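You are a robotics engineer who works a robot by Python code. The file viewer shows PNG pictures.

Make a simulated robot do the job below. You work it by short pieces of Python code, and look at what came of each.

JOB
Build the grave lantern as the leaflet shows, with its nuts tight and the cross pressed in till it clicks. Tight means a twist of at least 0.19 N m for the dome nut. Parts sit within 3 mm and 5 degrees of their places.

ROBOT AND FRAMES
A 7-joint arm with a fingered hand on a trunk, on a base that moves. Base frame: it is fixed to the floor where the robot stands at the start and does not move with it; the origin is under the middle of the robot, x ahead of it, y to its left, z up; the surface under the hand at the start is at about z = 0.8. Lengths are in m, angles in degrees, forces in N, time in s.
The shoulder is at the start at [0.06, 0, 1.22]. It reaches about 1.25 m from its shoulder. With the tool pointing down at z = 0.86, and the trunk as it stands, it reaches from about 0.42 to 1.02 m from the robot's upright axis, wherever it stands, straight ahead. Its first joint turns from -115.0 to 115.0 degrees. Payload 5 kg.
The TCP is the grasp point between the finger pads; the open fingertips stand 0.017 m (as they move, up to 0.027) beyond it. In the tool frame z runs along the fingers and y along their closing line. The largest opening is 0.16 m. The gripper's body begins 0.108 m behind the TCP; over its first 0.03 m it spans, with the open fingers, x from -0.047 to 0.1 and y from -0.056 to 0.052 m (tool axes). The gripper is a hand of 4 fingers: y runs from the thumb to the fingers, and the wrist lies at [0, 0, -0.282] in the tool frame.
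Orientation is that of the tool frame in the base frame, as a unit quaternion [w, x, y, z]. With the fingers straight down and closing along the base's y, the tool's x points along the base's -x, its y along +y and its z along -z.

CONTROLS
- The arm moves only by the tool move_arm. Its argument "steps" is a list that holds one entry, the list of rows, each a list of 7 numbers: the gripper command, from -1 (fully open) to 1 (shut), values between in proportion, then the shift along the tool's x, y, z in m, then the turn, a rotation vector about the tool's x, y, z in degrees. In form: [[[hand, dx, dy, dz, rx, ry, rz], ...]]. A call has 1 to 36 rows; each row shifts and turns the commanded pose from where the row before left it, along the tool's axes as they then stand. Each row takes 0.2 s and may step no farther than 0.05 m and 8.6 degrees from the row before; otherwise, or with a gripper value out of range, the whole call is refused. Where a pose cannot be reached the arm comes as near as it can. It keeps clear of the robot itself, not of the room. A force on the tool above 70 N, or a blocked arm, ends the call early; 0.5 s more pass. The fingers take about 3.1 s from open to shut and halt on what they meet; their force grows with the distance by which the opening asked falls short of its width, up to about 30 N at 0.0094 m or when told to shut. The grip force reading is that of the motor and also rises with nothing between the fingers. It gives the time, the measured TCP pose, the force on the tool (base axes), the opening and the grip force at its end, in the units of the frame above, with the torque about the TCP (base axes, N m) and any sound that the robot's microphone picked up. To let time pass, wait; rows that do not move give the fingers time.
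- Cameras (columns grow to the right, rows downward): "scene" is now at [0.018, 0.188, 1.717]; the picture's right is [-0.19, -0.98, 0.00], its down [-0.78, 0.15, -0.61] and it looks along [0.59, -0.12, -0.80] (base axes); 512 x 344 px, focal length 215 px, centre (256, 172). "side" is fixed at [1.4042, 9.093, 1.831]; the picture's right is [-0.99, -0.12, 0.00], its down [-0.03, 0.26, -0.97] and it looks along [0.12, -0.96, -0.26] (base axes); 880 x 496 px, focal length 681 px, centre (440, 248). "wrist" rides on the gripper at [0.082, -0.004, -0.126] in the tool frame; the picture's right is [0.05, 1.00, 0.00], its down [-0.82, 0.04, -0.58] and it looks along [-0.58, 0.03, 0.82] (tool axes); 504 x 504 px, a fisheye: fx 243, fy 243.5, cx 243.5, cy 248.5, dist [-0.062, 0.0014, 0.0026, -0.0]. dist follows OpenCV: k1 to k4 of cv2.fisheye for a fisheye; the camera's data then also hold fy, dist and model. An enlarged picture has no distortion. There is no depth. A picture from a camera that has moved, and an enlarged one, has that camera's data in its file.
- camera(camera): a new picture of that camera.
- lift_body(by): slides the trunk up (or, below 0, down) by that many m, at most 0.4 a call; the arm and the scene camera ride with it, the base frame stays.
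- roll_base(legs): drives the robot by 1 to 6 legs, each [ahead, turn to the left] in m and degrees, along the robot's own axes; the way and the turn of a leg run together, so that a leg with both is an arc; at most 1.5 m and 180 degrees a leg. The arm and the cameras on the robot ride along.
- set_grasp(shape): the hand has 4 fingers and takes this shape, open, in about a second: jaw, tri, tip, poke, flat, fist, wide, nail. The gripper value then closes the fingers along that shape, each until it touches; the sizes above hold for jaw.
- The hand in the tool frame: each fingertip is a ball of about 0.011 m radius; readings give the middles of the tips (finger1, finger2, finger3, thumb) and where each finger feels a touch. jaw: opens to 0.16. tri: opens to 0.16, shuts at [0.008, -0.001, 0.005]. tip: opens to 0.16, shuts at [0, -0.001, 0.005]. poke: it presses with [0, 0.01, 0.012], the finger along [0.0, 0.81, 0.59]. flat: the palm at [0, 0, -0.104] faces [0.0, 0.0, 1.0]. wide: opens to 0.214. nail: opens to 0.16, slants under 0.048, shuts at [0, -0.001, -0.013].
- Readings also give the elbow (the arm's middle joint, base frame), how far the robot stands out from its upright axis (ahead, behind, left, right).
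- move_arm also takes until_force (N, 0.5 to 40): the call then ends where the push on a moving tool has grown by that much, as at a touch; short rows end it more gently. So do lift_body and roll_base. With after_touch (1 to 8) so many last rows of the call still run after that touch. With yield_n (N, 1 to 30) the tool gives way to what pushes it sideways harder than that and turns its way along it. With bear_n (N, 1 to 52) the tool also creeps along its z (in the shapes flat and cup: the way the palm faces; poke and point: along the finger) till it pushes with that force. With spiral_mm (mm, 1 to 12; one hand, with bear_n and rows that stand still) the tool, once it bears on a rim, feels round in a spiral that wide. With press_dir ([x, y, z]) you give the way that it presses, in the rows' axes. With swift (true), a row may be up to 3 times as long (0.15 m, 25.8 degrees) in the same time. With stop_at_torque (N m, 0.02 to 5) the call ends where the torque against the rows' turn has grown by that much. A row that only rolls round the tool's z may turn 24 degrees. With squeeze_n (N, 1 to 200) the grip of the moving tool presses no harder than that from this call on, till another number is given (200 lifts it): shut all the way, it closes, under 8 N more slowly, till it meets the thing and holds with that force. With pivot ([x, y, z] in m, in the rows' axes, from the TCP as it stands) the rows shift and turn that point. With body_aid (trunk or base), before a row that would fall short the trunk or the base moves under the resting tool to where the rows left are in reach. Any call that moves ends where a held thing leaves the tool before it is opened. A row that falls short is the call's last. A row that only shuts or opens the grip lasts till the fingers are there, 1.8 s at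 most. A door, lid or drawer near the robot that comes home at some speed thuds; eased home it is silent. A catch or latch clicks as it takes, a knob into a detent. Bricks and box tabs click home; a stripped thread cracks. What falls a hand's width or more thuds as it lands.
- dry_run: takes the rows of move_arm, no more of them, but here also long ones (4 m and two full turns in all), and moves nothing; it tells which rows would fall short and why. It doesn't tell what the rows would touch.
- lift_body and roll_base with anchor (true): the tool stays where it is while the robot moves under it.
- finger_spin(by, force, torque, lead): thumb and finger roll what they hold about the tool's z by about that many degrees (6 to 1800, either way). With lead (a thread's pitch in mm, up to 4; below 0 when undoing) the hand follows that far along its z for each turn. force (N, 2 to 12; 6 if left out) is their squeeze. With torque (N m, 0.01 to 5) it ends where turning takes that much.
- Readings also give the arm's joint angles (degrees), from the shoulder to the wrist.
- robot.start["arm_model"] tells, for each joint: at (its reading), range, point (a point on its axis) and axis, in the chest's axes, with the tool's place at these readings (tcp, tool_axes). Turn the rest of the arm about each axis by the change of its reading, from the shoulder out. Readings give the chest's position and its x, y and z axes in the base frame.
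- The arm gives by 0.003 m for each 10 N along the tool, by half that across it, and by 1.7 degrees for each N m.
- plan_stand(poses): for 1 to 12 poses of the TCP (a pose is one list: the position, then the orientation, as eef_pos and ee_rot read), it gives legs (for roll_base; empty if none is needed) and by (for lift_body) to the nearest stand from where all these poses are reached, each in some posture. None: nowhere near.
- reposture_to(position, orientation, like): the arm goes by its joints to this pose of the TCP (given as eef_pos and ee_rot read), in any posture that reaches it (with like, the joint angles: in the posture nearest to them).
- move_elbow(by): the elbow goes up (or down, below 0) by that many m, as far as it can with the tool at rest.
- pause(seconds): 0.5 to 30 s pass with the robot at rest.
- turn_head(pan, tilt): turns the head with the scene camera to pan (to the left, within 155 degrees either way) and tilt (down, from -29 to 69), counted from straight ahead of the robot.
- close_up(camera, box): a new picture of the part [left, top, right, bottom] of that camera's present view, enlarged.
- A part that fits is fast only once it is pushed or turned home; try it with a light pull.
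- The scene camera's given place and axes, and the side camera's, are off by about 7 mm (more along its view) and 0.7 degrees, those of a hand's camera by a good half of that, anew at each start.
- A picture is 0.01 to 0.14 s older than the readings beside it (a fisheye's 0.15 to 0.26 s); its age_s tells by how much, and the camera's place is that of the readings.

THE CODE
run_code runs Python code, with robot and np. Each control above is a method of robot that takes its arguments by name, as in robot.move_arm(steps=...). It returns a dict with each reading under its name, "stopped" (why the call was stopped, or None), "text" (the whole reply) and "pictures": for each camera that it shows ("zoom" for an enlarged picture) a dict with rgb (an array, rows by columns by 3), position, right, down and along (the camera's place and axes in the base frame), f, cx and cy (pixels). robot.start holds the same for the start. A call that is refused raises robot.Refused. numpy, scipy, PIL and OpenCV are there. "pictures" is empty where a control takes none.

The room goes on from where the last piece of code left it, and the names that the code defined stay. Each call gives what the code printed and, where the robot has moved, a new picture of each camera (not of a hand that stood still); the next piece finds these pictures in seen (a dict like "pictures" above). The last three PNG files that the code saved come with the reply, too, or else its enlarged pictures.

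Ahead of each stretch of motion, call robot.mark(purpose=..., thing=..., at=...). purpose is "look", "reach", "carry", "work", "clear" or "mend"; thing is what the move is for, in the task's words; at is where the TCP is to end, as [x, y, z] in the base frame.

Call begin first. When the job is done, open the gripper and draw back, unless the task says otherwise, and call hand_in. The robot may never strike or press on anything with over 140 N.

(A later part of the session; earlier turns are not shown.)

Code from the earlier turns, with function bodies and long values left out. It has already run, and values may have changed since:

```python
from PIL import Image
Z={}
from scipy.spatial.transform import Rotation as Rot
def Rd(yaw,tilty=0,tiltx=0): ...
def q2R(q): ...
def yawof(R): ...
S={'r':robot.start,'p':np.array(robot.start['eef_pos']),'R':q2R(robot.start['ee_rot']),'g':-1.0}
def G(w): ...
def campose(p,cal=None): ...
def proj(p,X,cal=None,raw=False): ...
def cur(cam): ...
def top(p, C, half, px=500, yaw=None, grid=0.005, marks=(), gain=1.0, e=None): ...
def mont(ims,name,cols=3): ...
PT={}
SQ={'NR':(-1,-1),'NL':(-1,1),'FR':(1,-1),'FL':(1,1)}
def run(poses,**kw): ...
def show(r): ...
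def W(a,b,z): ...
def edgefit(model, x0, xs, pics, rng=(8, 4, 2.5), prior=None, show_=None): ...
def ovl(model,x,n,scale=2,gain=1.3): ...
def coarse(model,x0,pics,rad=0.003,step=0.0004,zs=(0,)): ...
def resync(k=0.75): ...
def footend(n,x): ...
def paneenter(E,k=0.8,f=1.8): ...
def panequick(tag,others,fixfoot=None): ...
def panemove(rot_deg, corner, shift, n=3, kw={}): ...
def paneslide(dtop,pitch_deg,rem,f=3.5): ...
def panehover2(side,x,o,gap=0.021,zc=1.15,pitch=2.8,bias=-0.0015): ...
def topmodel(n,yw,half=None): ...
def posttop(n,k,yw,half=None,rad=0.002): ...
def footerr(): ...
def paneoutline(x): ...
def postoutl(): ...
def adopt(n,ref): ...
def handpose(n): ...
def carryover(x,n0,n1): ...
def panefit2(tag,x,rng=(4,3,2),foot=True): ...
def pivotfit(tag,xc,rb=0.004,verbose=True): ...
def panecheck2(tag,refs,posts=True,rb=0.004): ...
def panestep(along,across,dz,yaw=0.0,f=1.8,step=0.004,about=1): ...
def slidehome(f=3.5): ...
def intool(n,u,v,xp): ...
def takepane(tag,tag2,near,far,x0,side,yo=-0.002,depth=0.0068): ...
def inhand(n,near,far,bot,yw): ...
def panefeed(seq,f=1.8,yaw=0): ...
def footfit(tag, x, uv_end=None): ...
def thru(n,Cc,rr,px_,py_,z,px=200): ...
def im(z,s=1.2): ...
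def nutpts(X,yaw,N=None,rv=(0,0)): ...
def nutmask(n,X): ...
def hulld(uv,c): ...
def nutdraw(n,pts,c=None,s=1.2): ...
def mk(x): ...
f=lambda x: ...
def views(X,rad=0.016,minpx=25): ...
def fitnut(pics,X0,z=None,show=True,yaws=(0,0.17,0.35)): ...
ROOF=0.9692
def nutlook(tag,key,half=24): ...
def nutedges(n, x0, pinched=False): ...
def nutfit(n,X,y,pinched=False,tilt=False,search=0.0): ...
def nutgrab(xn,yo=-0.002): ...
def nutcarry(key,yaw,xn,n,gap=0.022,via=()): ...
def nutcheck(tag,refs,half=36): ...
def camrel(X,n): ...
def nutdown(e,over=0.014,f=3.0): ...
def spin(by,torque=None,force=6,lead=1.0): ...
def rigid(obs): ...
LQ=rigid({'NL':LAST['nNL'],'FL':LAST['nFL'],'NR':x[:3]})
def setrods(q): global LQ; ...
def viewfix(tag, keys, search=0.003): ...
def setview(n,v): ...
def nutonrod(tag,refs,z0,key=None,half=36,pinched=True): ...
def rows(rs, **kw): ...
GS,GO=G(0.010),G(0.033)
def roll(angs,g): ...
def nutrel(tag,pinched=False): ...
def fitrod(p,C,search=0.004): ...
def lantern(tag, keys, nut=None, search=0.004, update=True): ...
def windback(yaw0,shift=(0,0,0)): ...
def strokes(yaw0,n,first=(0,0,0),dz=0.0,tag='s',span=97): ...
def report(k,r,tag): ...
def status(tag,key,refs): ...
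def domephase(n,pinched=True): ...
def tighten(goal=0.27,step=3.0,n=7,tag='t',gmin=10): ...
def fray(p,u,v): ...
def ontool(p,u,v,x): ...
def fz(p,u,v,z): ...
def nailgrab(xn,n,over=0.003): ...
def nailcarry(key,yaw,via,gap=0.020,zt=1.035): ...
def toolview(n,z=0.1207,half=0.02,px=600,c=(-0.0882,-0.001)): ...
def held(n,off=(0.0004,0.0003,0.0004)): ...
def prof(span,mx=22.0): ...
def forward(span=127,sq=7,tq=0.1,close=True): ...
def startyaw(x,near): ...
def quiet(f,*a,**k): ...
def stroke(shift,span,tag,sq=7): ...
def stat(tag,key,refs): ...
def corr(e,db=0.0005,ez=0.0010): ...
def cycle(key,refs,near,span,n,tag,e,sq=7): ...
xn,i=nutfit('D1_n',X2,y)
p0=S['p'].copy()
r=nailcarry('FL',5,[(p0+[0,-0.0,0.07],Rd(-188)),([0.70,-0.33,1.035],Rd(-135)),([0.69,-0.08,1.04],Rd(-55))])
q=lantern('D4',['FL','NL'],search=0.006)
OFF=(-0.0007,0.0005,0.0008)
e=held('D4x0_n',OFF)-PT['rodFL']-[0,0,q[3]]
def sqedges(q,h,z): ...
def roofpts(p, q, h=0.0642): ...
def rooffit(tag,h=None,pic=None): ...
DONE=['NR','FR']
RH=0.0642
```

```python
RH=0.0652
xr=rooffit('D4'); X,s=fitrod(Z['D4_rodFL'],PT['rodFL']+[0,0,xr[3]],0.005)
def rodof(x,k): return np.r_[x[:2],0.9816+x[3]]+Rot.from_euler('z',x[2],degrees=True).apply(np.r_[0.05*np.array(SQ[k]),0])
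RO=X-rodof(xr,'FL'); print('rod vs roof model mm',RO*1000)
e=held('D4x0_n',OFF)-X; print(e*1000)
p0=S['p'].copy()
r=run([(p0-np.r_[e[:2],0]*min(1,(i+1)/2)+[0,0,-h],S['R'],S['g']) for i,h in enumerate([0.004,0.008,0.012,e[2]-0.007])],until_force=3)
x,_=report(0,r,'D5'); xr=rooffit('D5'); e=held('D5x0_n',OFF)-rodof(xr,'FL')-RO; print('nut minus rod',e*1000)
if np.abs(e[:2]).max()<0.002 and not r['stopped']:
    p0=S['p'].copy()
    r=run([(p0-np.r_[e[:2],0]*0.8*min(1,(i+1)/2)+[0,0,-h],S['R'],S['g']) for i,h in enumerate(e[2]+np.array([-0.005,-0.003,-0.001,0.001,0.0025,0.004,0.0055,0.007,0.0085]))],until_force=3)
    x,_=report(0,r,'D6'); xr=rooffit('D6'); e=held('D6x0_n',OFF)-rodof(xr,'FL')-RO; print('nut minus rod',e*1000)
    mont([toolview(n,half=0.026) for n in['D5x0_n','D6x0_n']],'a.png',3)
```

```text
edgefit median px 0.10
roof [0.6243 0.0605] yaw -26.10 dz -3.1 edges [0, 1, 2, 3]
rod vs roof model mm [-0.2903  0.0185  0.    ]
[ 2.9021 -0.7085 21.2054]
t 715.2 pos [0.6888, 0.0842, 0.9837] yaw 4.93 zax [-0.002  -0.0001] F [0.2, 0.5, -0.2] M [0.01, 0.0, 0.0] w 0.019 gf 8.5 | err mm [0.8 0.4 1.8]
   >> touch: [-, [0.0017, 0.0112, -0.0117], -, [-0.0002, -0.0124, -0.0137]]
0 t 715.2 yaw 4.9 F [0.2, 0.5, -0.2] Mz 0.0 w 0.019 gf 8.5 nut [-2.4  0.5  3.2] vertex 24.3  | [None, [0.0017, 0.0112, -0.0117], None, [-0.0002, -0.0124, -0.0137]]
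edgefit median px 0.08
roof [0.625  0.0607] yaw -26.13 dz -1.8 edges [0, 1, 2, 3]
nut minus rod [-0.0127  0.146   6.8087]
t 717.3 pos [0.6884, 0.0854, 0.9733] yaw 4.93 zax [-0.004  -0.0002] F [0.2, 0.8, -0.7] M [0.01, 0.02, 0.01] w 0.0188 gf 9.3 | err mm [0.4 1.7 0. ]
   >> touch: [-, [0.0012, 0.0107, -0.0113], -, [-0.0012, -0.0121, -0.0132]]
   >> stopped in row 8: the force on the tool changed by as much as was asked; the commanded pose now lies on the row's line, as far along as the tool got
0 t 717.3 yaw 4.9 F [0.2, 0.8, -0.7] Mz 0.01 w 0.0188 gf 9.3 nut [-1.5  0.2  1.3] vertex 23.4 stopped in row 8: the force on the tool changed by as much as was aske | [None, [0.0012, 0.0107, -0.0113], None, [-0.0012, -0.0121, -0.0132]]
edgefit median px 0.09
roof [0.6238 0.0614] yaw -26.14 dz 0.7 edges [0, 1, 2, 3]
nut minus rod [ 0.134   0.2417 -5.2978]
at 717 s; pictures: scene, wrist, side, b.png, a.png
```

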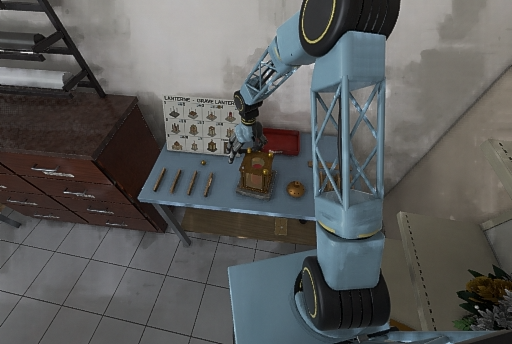

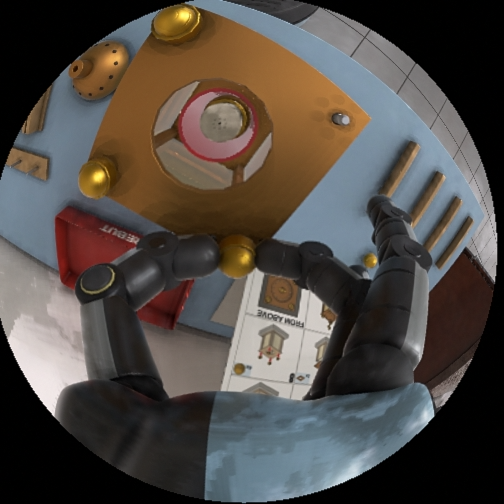

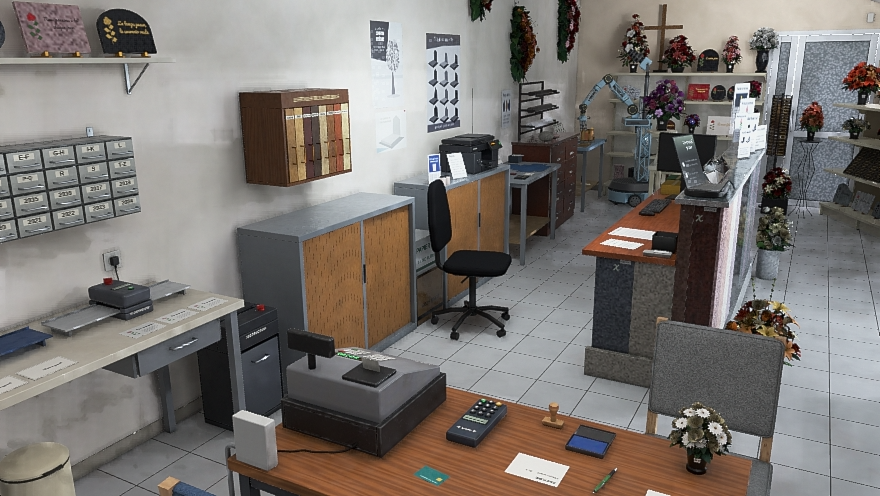

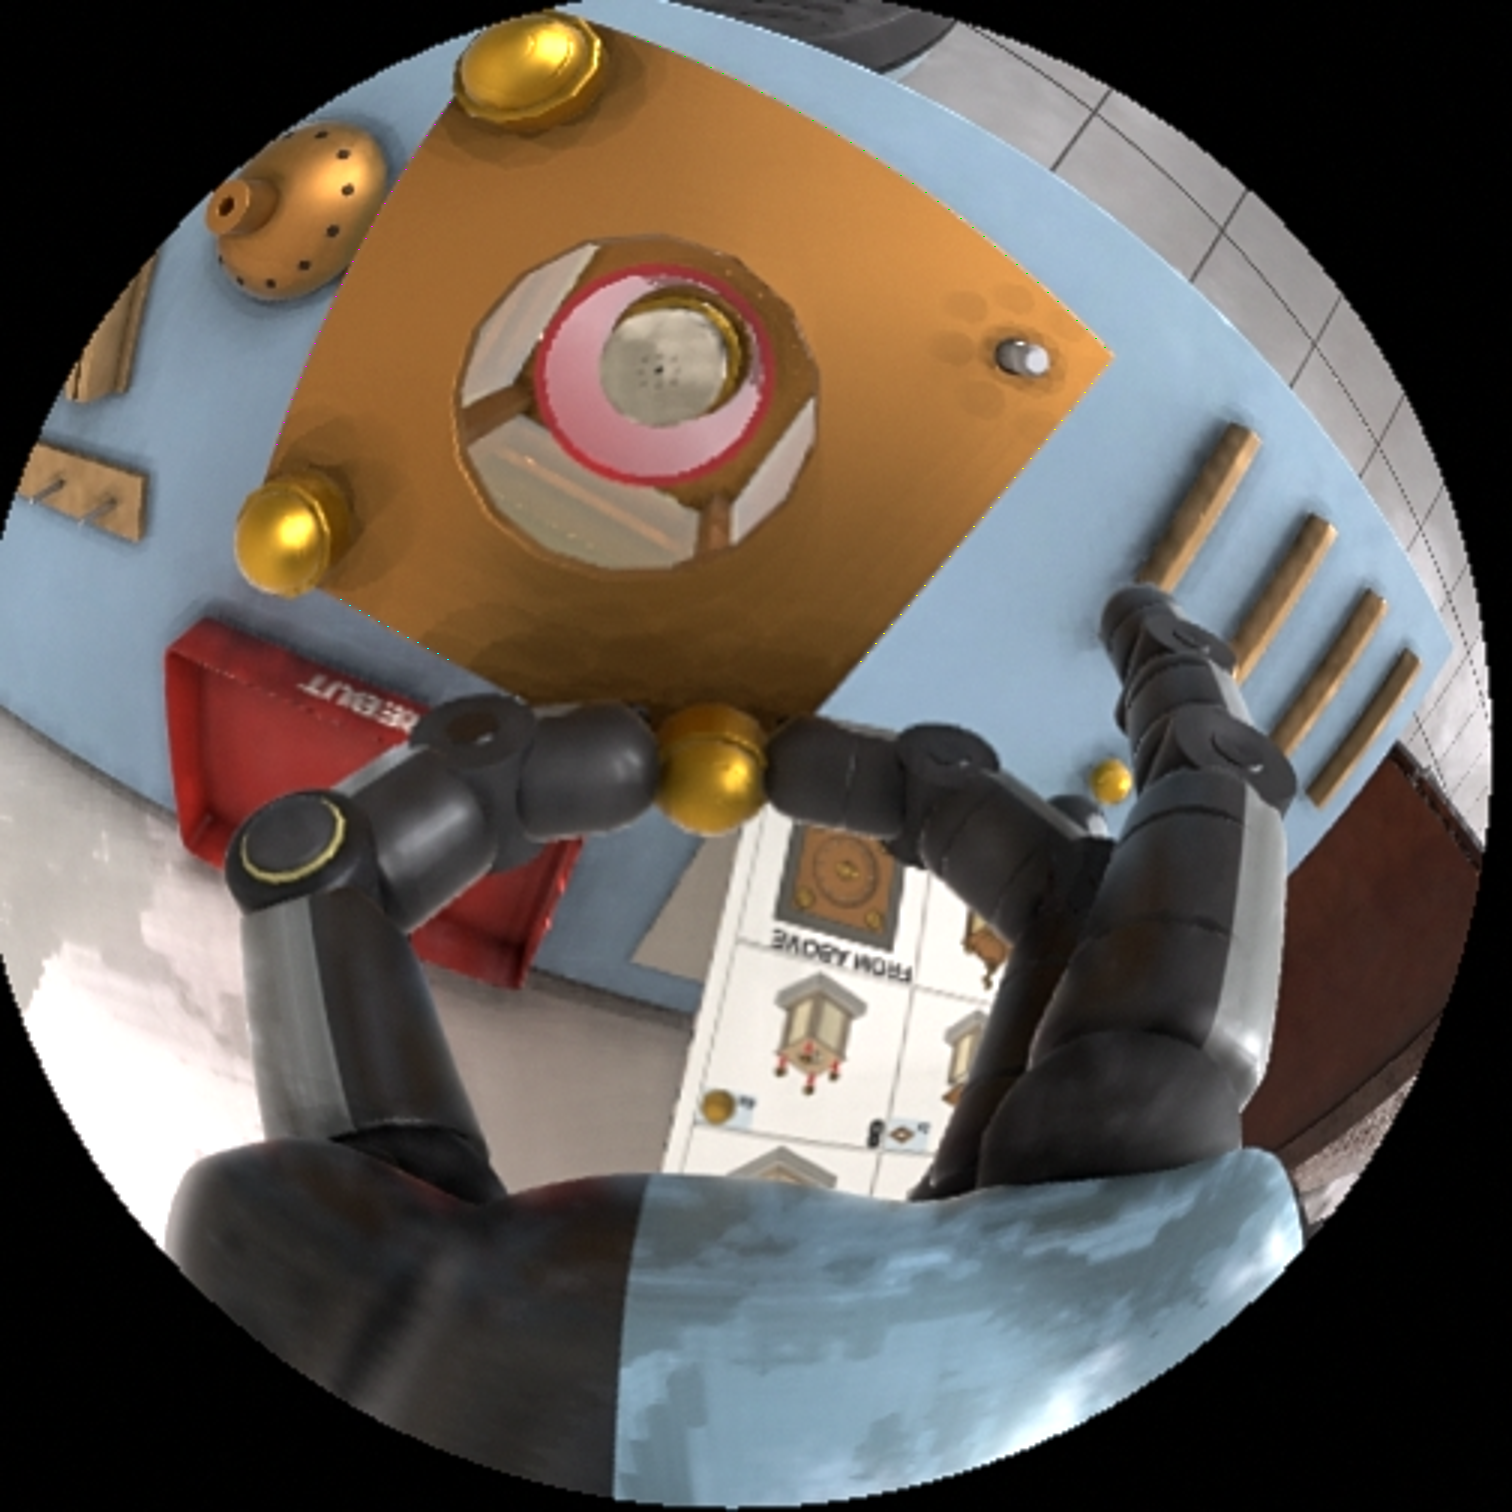

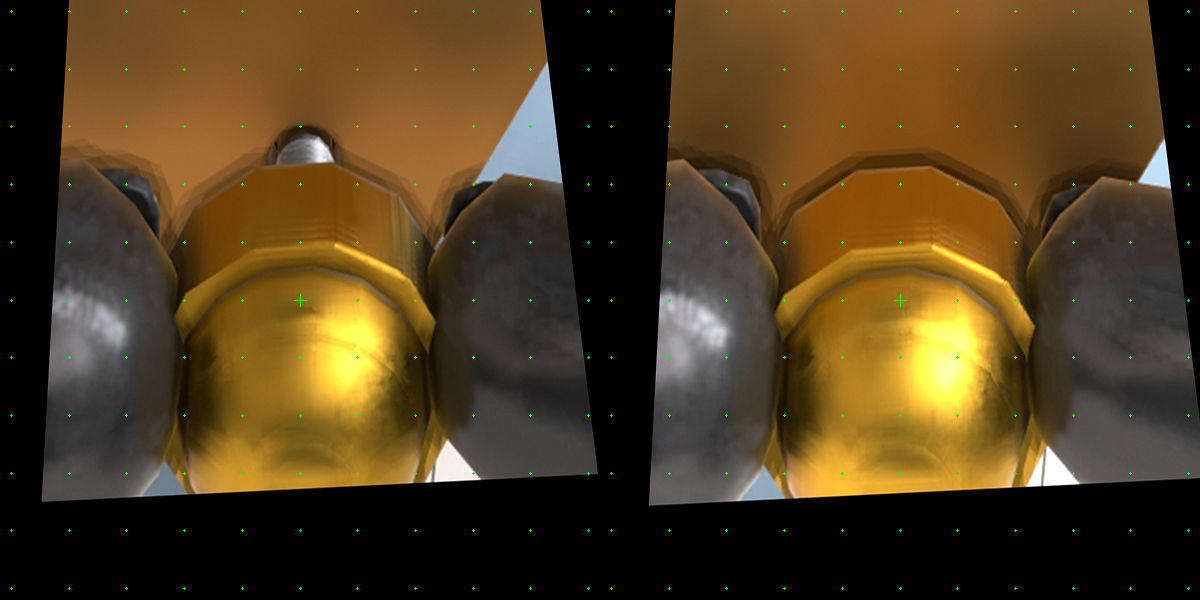

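```python
setrods([0.6242,0.0608,-26.1]); GO=G(0.031)
def stat2(tag):
    x,e=quiet(nutrel,tag,False)
    try: q=quiet(rooffit,tag); s='base over roof %.2f roof under cam %.1f roof %s'%((x[2]-ROOF-q[3])*1000,(campose(Z[tag+'_n'])[0][2]-ROOF-q[3])*1000,np.round(q[:3],4))
    except Exception as ex: s=str(ex)
    print(tag,'open: yaw %.1f'%yawof(S['R']),'nut',np.round(e*1000,1),'vertex %.1f'%(np.degrees(x[3])%30),s); return x,e
TOT=[0.0]
def cycle2(near,end,n,tag,e,sq=13,ez=0.0017):
    for k in range(n):
        d=np.array([e[0],e[1],e[2]-ez]); big=np.abs(d)>[0.0011,0.0011,0.0008]; pre=np.clip(np.where(big,d*0.8,0),-0.002,0.002)
        span=(yawof(S['R'])-end)%360
        r,x,ok=stroke(pre,span,tag+str(k),sq)
        if not ok: return x,e,False
        TOT[0]+=span
        r=quiet(windback,startyaw(x,near),np.where(big,0,d*0.4)+[0,0,span/360*0.001])
        x,e=stat2(tag+str(k)+'o')
        if r['stopped'] or np.linalg.norm(r['contact_force'])>3 or np.abs(e).max()>0.0045: show(r); return x,e,False
    print('total',TOT); return x,e,True
robot.mark(purpose="work",thing="dome nut",at=[0.690,0.085,0.969])
r,ok=forward(150,close=False); TOT[0]=150; x,_=report(0,r,'D7'); print([l for l in r['text'].split('\n') if l.startswith('joint')])
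if ok:
    r=windback(startyaw(x,3)); x,e=stat2('D8')
```

```text
t 719.6 pos [0.6904, 0.0851, 0.9719] yaw -145.56 zax [-0.0012  0.0038] F [5.6, 1.1, -1.1] M [-0.03, 0.07, 0.02] w 0.0188 gf 9.5 | err mm [ 2.4  1.4 -1.4]
   >> touch: [-, [0.0004, 0.0115, -0.0115], -, [0.0003, -0.0117, -0.0147]]
0 t 719.6 yaw -145.6 F [5.6, 1.1, -1.1] Mz 0.02 w 0.0188 gf 9.5 nut [0.8 1.4 1. ] vertex 28.6  | [None, [0.0004, 0.0115, -0.0115], None, [0.0003, -0.0117, -0.0147]]
['joint angles: [-21.5, 36.9, -18.0, 107.8, 17.9, 38.0, 48.2]', "joints allow a turn about the tool's z of: [160.0, -290.0]"]
t 723.7 pos [0.6878, 0.0842, 0.9714] yaw 13.78 zax [ 0.0047 -0.0055] F [0.3, -0.4, -0.9] M [0.01, -0.01, -0.02] w 0.0313 gf 0.1 | err mm [-0.2  0.5 -1.9]
D8 open: yaw 13.6 nut [-1.2 -0.2  1.1] vertex 1.2 base over roof 6.88 roof under cam 128.4 roof [  0.6254   0.0561 -23.5119]
at 724 s; pictures: scene, wrist, side, a.png, b.png
```

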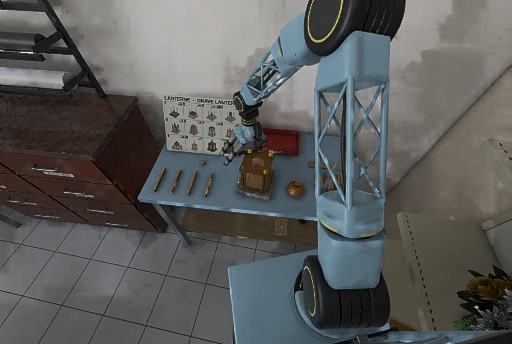

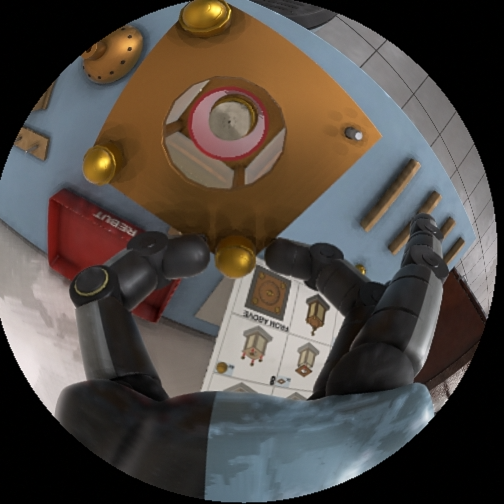

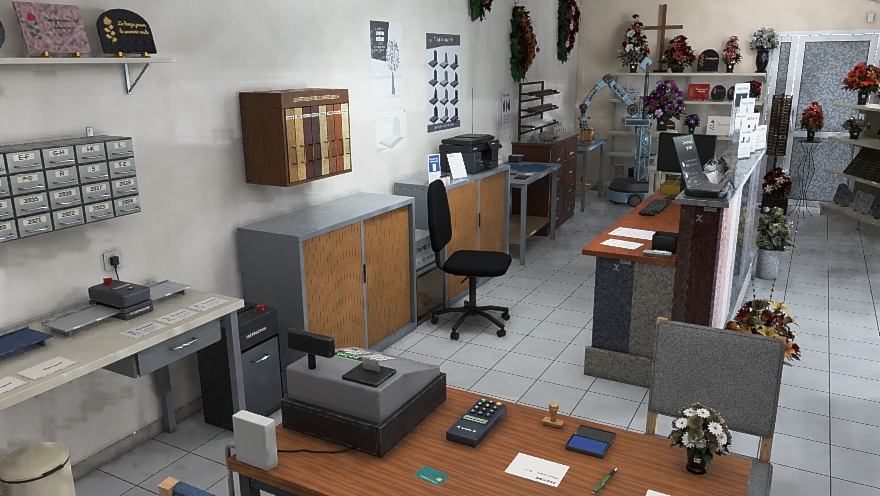

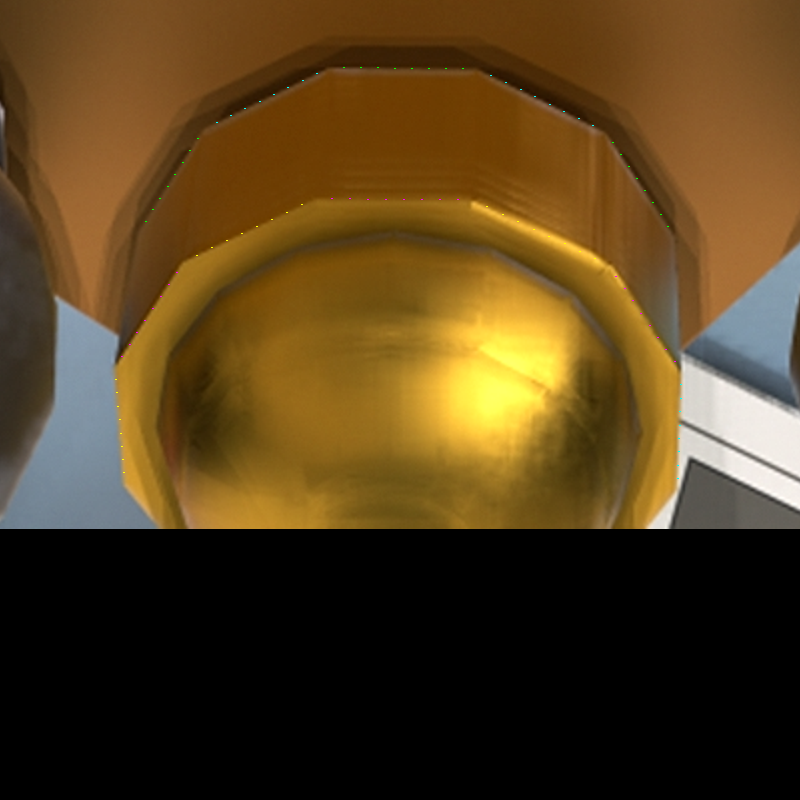

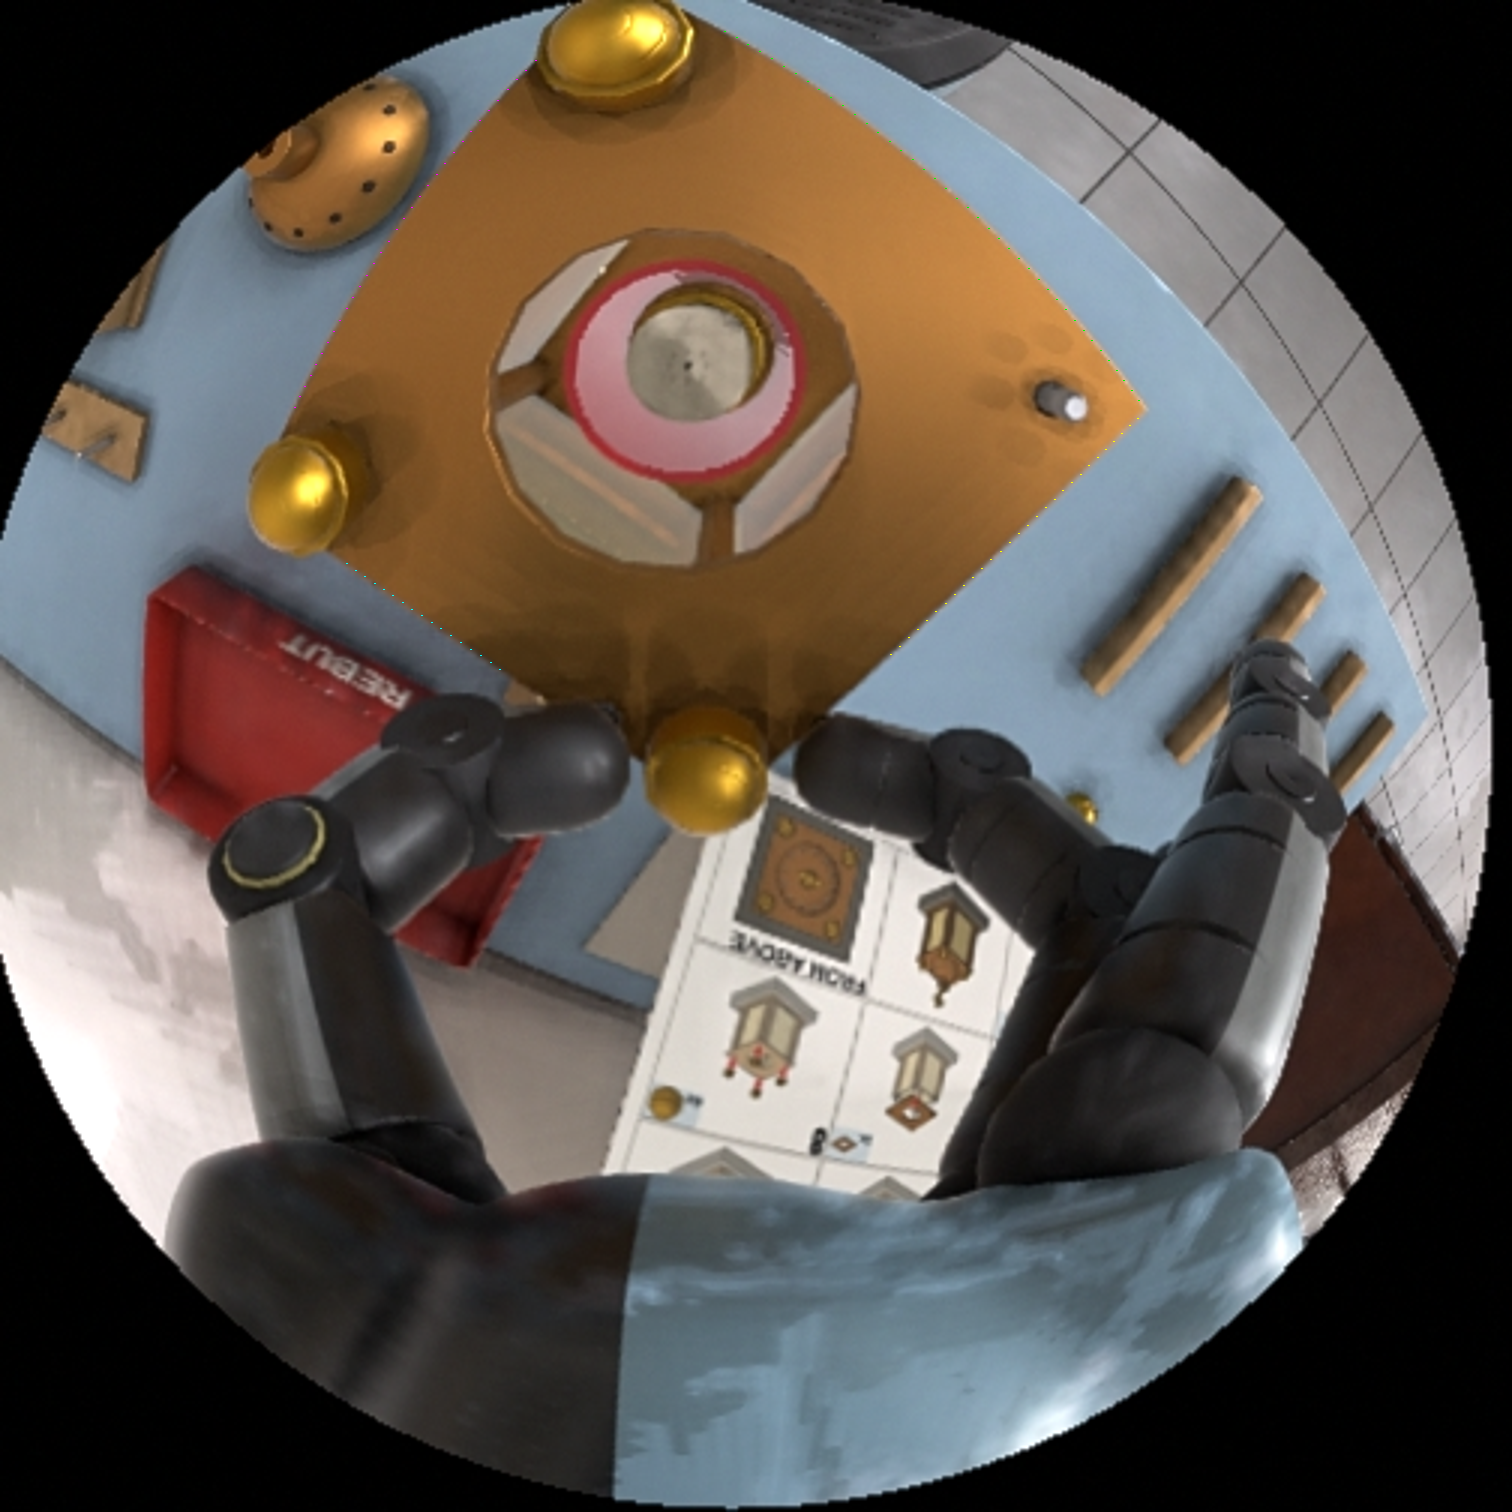

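```python
pw=cur('wrist'); print(pw.get('age_s'))
ims=[]
for n in['D6_w','D8_w']:
    ims.append(top(Z[n],W(0.0,0.0,0.80),0.4,900,grid=0.1,gain=1.1))
mont(ims,'a.png',2)
```

```text
0.201
at 724 s; pictures: a.png
```

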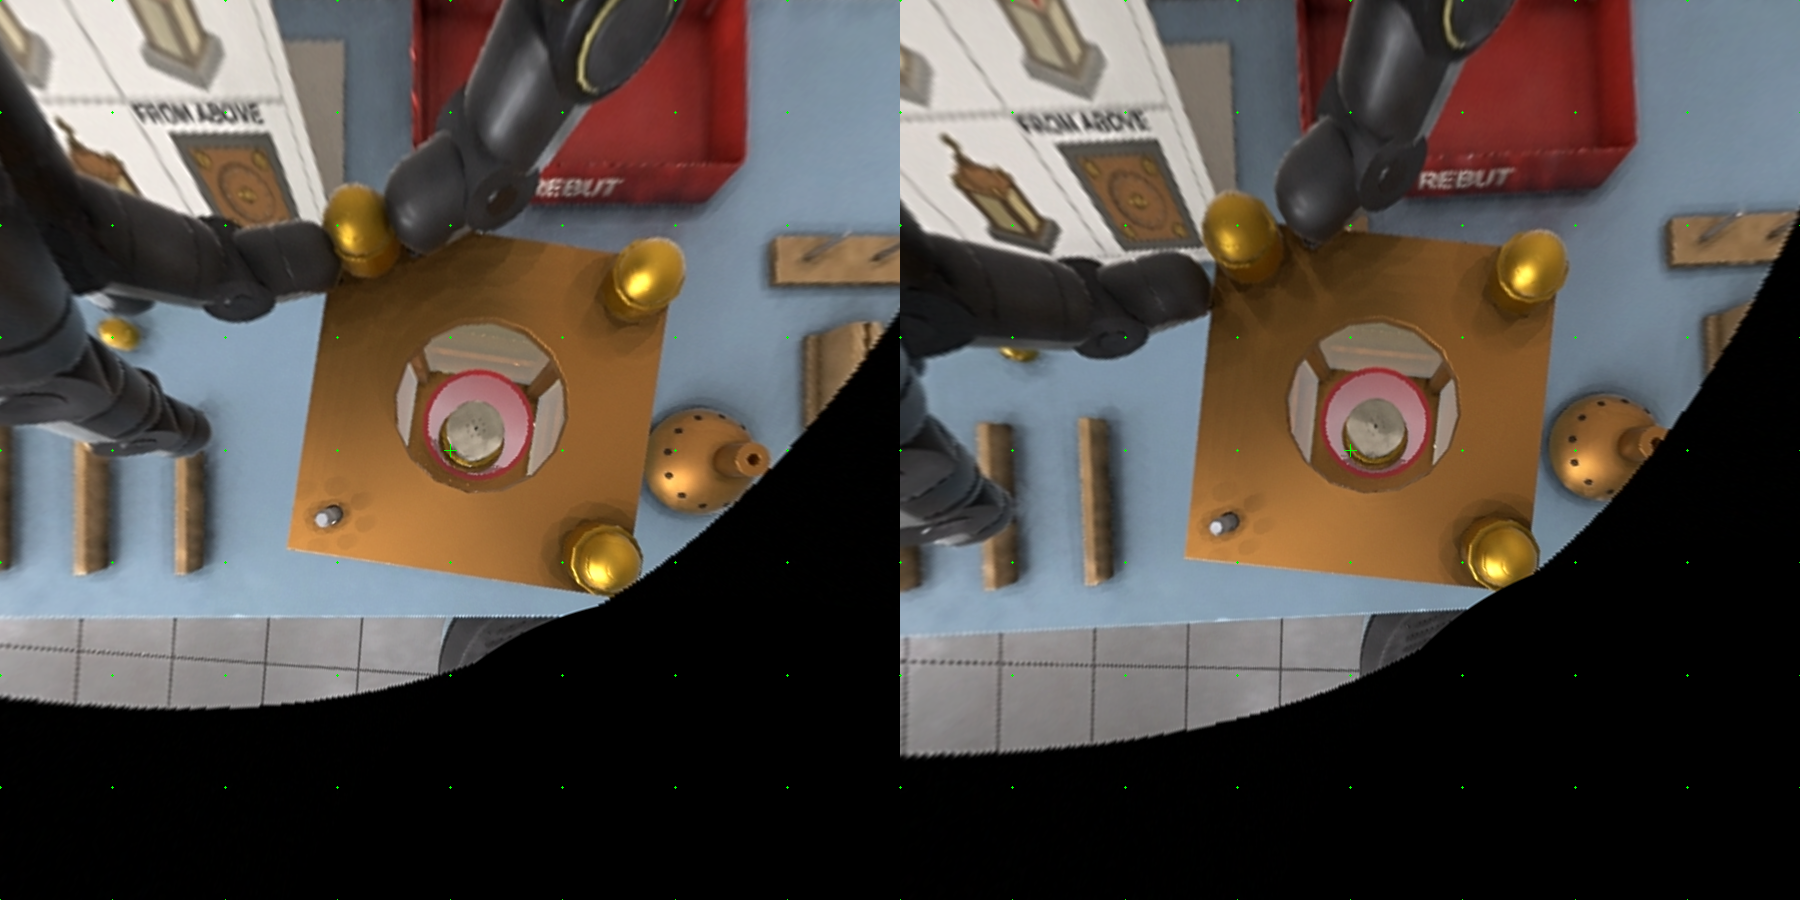

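```python
x,e,ok=cycle2(3,-147,4,'E',e)
```

```text
0 t 727.6 yaw -147.5 F [3.6, -0.4, 0.8] Mz 0.05 w 0.0184 gf 13.2 nut [1.  1.2 0.3] vertex 7.5  | [None, [-0.0006, 0.011, -0.0123], None, [-0.0015, -0.012, -0.0145]]
E0o open: yaw -7.5 nut [0.3 1.6 1.1] vertex 7.1 base over roof 6.49 roof under cam 128.3 roof [  0.6234   0.0598 -26.0514]
0 t 734.3 yaw -147.5 F [3.0, -4.4, -0.1] Mz 0.04 w 0.0173 gf 12.9 nut [-0.1  1.3  1.4] vertex 21.7  | [None, [0.0005, 0.0123, -0.0122], None, [-0.0013, -0.0113, -0.0137]]
E1o open: yaw 6.7 nut [ 0.3 -0.1  2. ] vertex 23.0 base over roof 6.13 roof under cam 128.5 roof [  0.6232   0.062  -24.9189]
0 t 741.5 yaw -147.5 F [5.4, -0.9, -0.3] Mz 0.0 w 0.0184 gf 12.9 nut [-0.1  0.7  0.8] vertex 6.8  | [None, [-0.0003, 0.0114, -0.0115], None, [-0.001, -0.0125, -0.0146]]
E2o open: yaw -8.2 nut [-0.1 -0.4  1.6] vertex 6.4 base over roof 5.73 roof under cam 127.9 roof [  0.6236   0.0622 -25.9159]
0 t 748.8 yaw -147.4 F [4.6, -1.8, -0.2] Mz 0.04 w 0.0174 gf 12.8 nut [0.1 1.3 1.4] vertex 23.1  | [None, [0.0007, 0.0116, -0.0118], None, [-0.0001, -0.0108, -0.0137]]
E3o open: yaw 8.1 nut [ 0.1 -0.1  1.4] vertex 25.1 base over roof 5.48 roof under cam 127.4 roof [  0.625    0.0592 -24.1413]
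total [np.float64(742.6867657663847)]
at 753 s; pictures: scene, wrist, side, a.png, b.png
```

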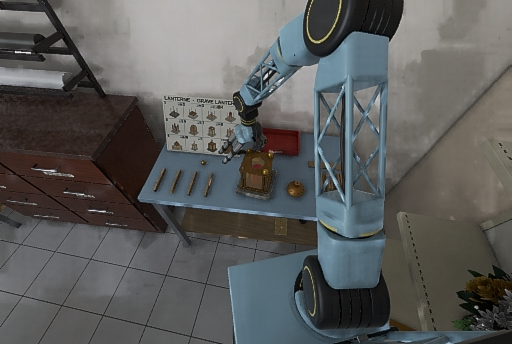

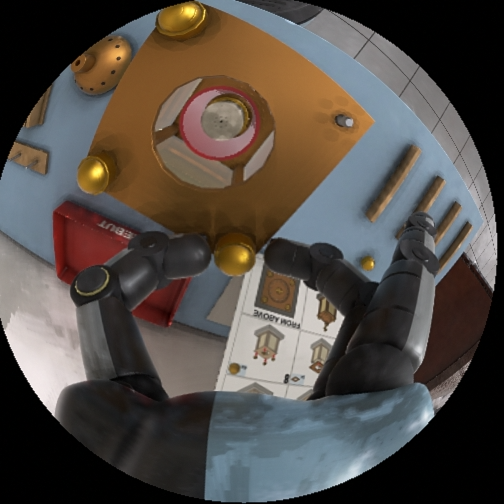

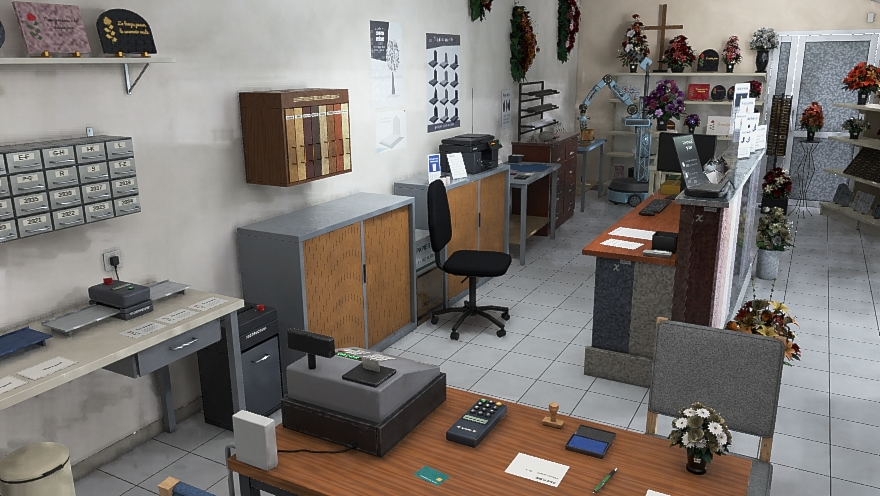

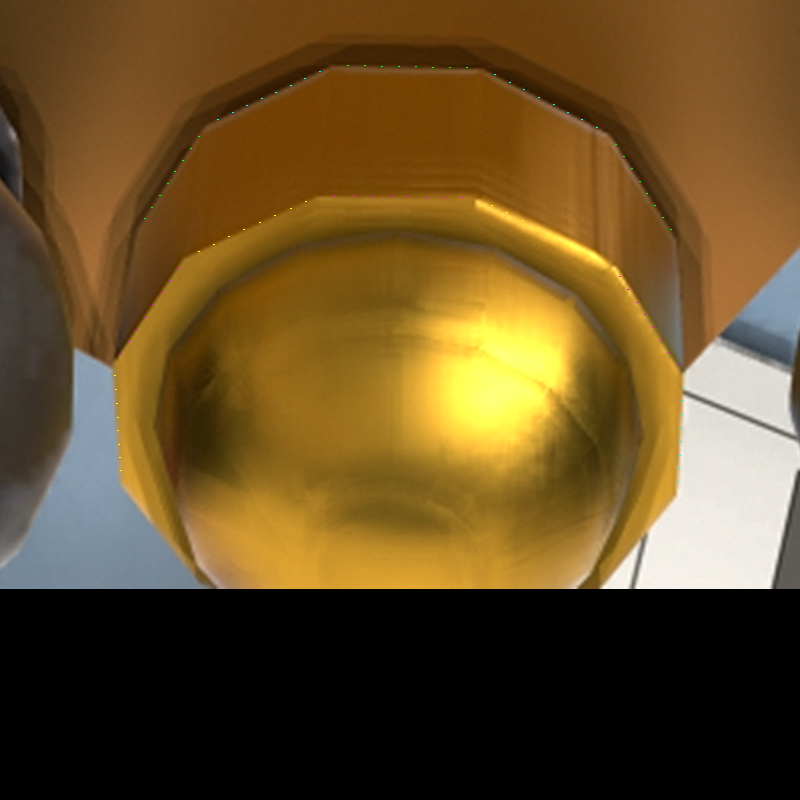

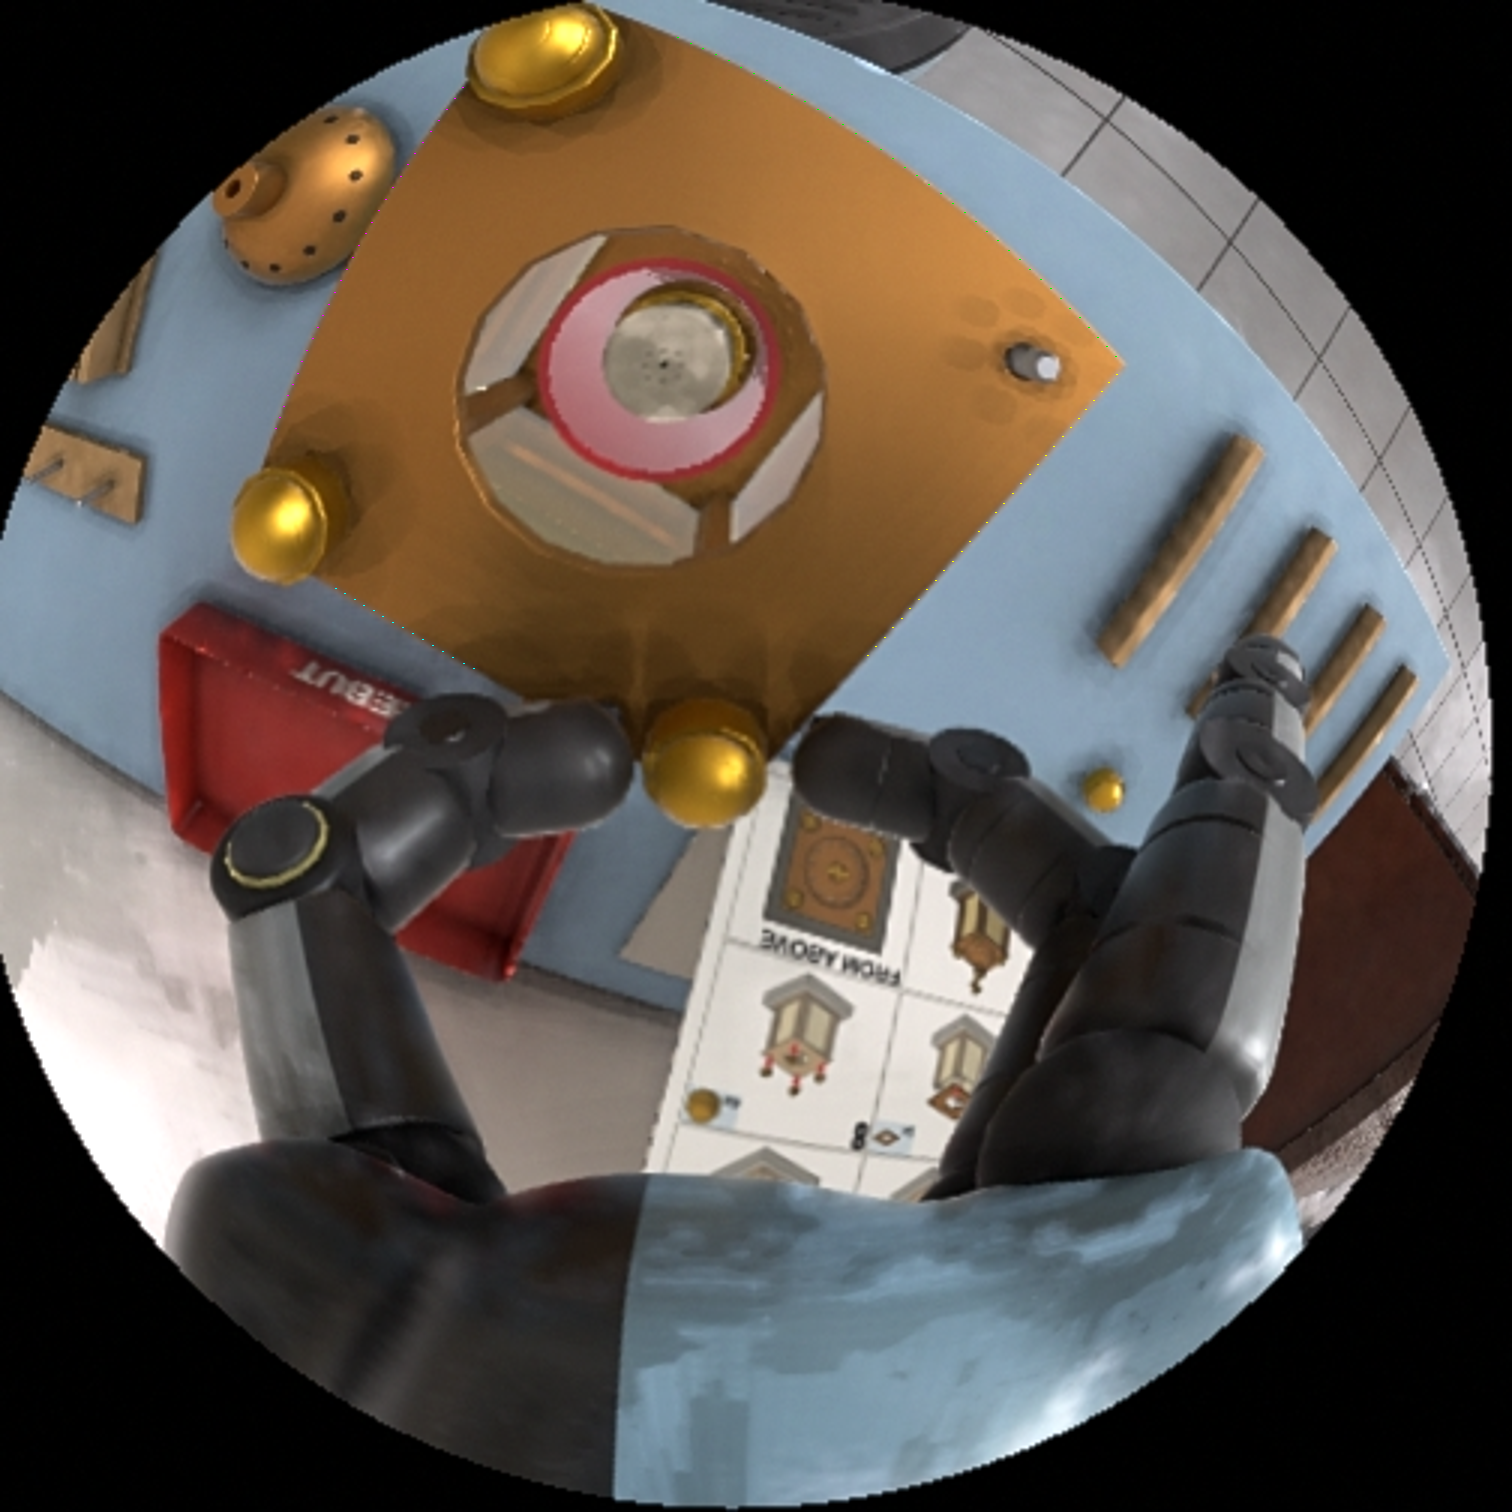

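```python
x,e,ok=cycle2(3,-147,4,'F',e,ez=0.0018)
Image.new('RGB',(8,8)).save('b.png')
```

```text
0 t 756.9 yaw -147.7 F [5.9, -2.3, -1.2] Mz 0.04 w 0.0178 gf 13.1 nut [0.2 1.  0.6] vertex 8.2  | [None, [-0.0001, 0.01, -0.0118], None, [0.0004, -0.0121, -0.0146]]
F0o open: yaw -6.8 nut [-0.6 -1.2  1.4] vertex 7.8 base over roof 5.21 roof under cam 127.0 roof [  0.6237   0.0602 -25.5961]
0 t 764.7 yaw -147.3 F [4.7, -1.1, 0.0] Mz 0.0 w 0.0185 gf 12.8 nut [0.7 1.3 1.5] vertex 23.5  | [None, [0.0, 0.012, -0.0113], None, [0.0002, -0.0121, -0.0147]]
F1o open: yaw 8.5 nut [-0.6  1.1  1.4] vertex 25.1 base over roof 4.89 roof under cam 126.9 roof [  0.6233   0.0601 -24.5249]
0 t 772.2 yaw -147.5 F [4.2, -2.7, 0.0] Mz 0.01 w 0.0196 gf 12.6 nut [-0.1  1.3  1. ] vertex 2.6  | [None, [0.0007, 0.0113, -0.0135], None, [-0.0013, -0.0103, -0.0142]]
F2o open: yaw 17.6 nut [ 0.2 -0.4  1.1] vertex 9.7 base over roof 4.50 roof under cam 126.5 roof [  0.6241   0.0562 -22.1554]
0 t 779.7 yaw -147.1 F [6.6, -2.0, -0.7] Mz -0.01 w 0.0181 gf 13.1 nut [-0.2  1.2  2.1] vertex 17.5  | [None, [-0.0006, 0.011, -0.0125], None, [0.001, -0.0123, -0.0153]]
F3o open: yaw 2.5 nut [-1.  -0.8  2.1] vertex 18.9 base over roof 3.90 roof under cam 126.3 roof [  0.6237   0.0576 -24.4398]
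total [np.float64(1358.0960650278166)]
at 784 s; pictures: scene, wrist, side, a.png, b.png
```

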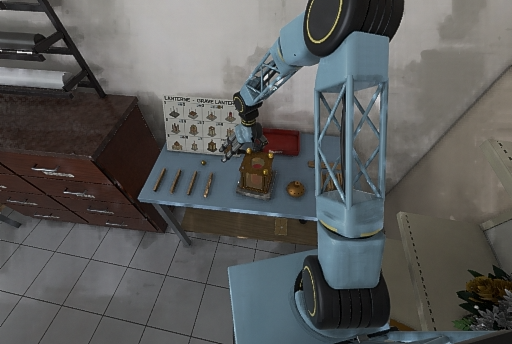

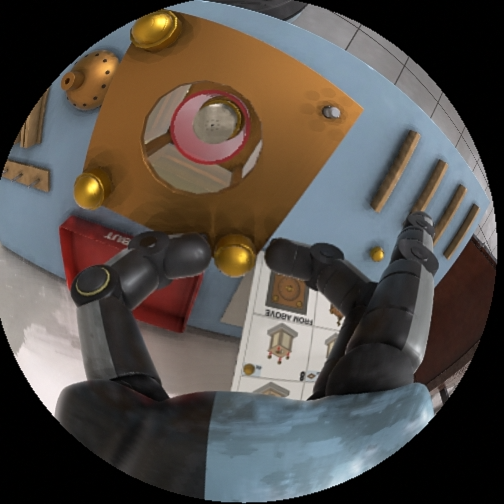

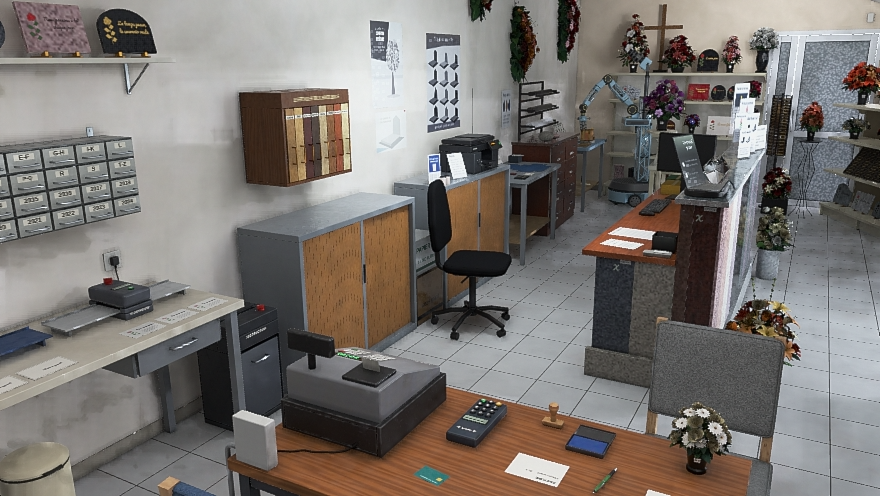

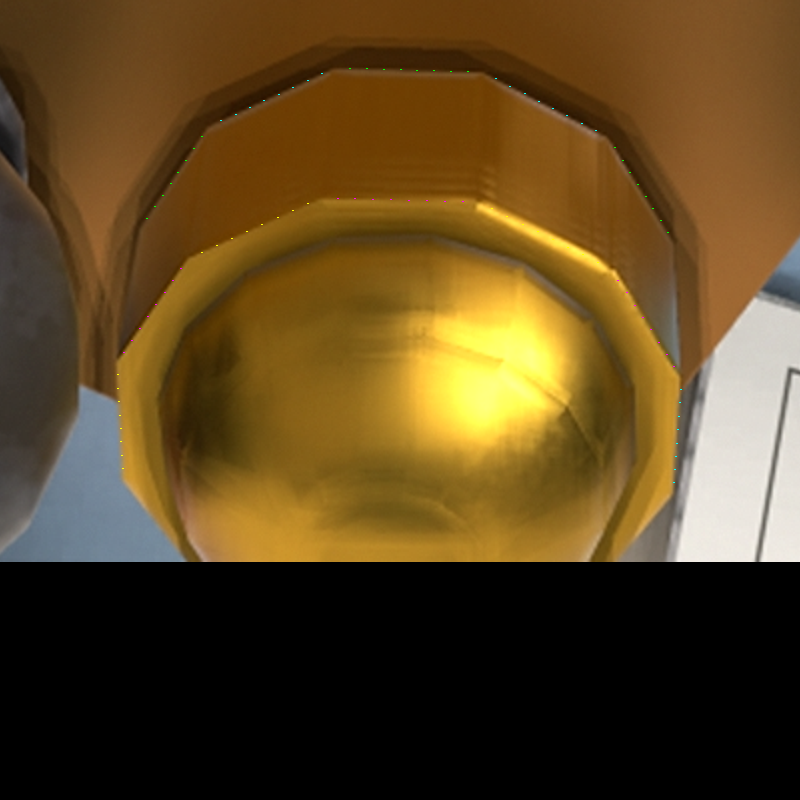

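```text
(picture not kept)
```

```python
def firm(pre,end,tag,drift=(0.0012,-0.0005),tq=0.08):
    r=quiet(rows,([[S['g'],*pre,0,0,0]] if np.any(pre) else [])+[[1,0,0,0,0,0,0]]*3,squeeze_n=200); x,e=report(0,r,tag+'a')
    if r['stopped'] or r['gripper_force']<15 or np.linalg.norm(r['contact_force'])>5 or abs(e[0])>0.0016: return r,x,False
    y0=yawof(S['R']); span=(y0-end)%360; an=np.cumsum(prof(span,8.4)); p0=S['p'].copy(); R0_=S['R']
    r=quiet(run,[(p0+np.r_[drift,-0.0004]*a/150,Rot.from_euler('z',-a,degrees=True)*R0_,1.0) for a in an],stop_at_torque=tq)
    if r['stopped']: S['R']=Rd(yawof(q2R(r['ee_rot'])))
    TOT[0]+=(y0-yawof(S['R']))%360
    x,e=report(0,r,tag+'b'); print('total',TOT); return r,x,True
r,x,ok=firm([-0.0009,-0.0007,0.0004],-147,'G0')
```

```text
0 t 786.6 yaw 2.2 F [-1.1, 0.0, 0.0] Mz -0.06 w 0.0164 gf 29.5 nut [-1.4  0.2  2.2] vertex 20.0  | [None, [0.0016, 0.0106, -0.0125], None, [-0.0007, -0.0128, -0.0153]]
0 t 791.1 yaw -147.2 F [2.5, 0.1, -0.5] Mz 0.03 w 0.0162 gf 29.8 nut [-0.3  0.5  1.6] vertex 22.1  | [None, [0.0004, 0.011, -0.0129], None, [-0.0006, -0.0117, -0.0142]]
total [np.float64(1507.5533963405692)]
at 791 s; pictures: scene, wrist, side, a.png
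```

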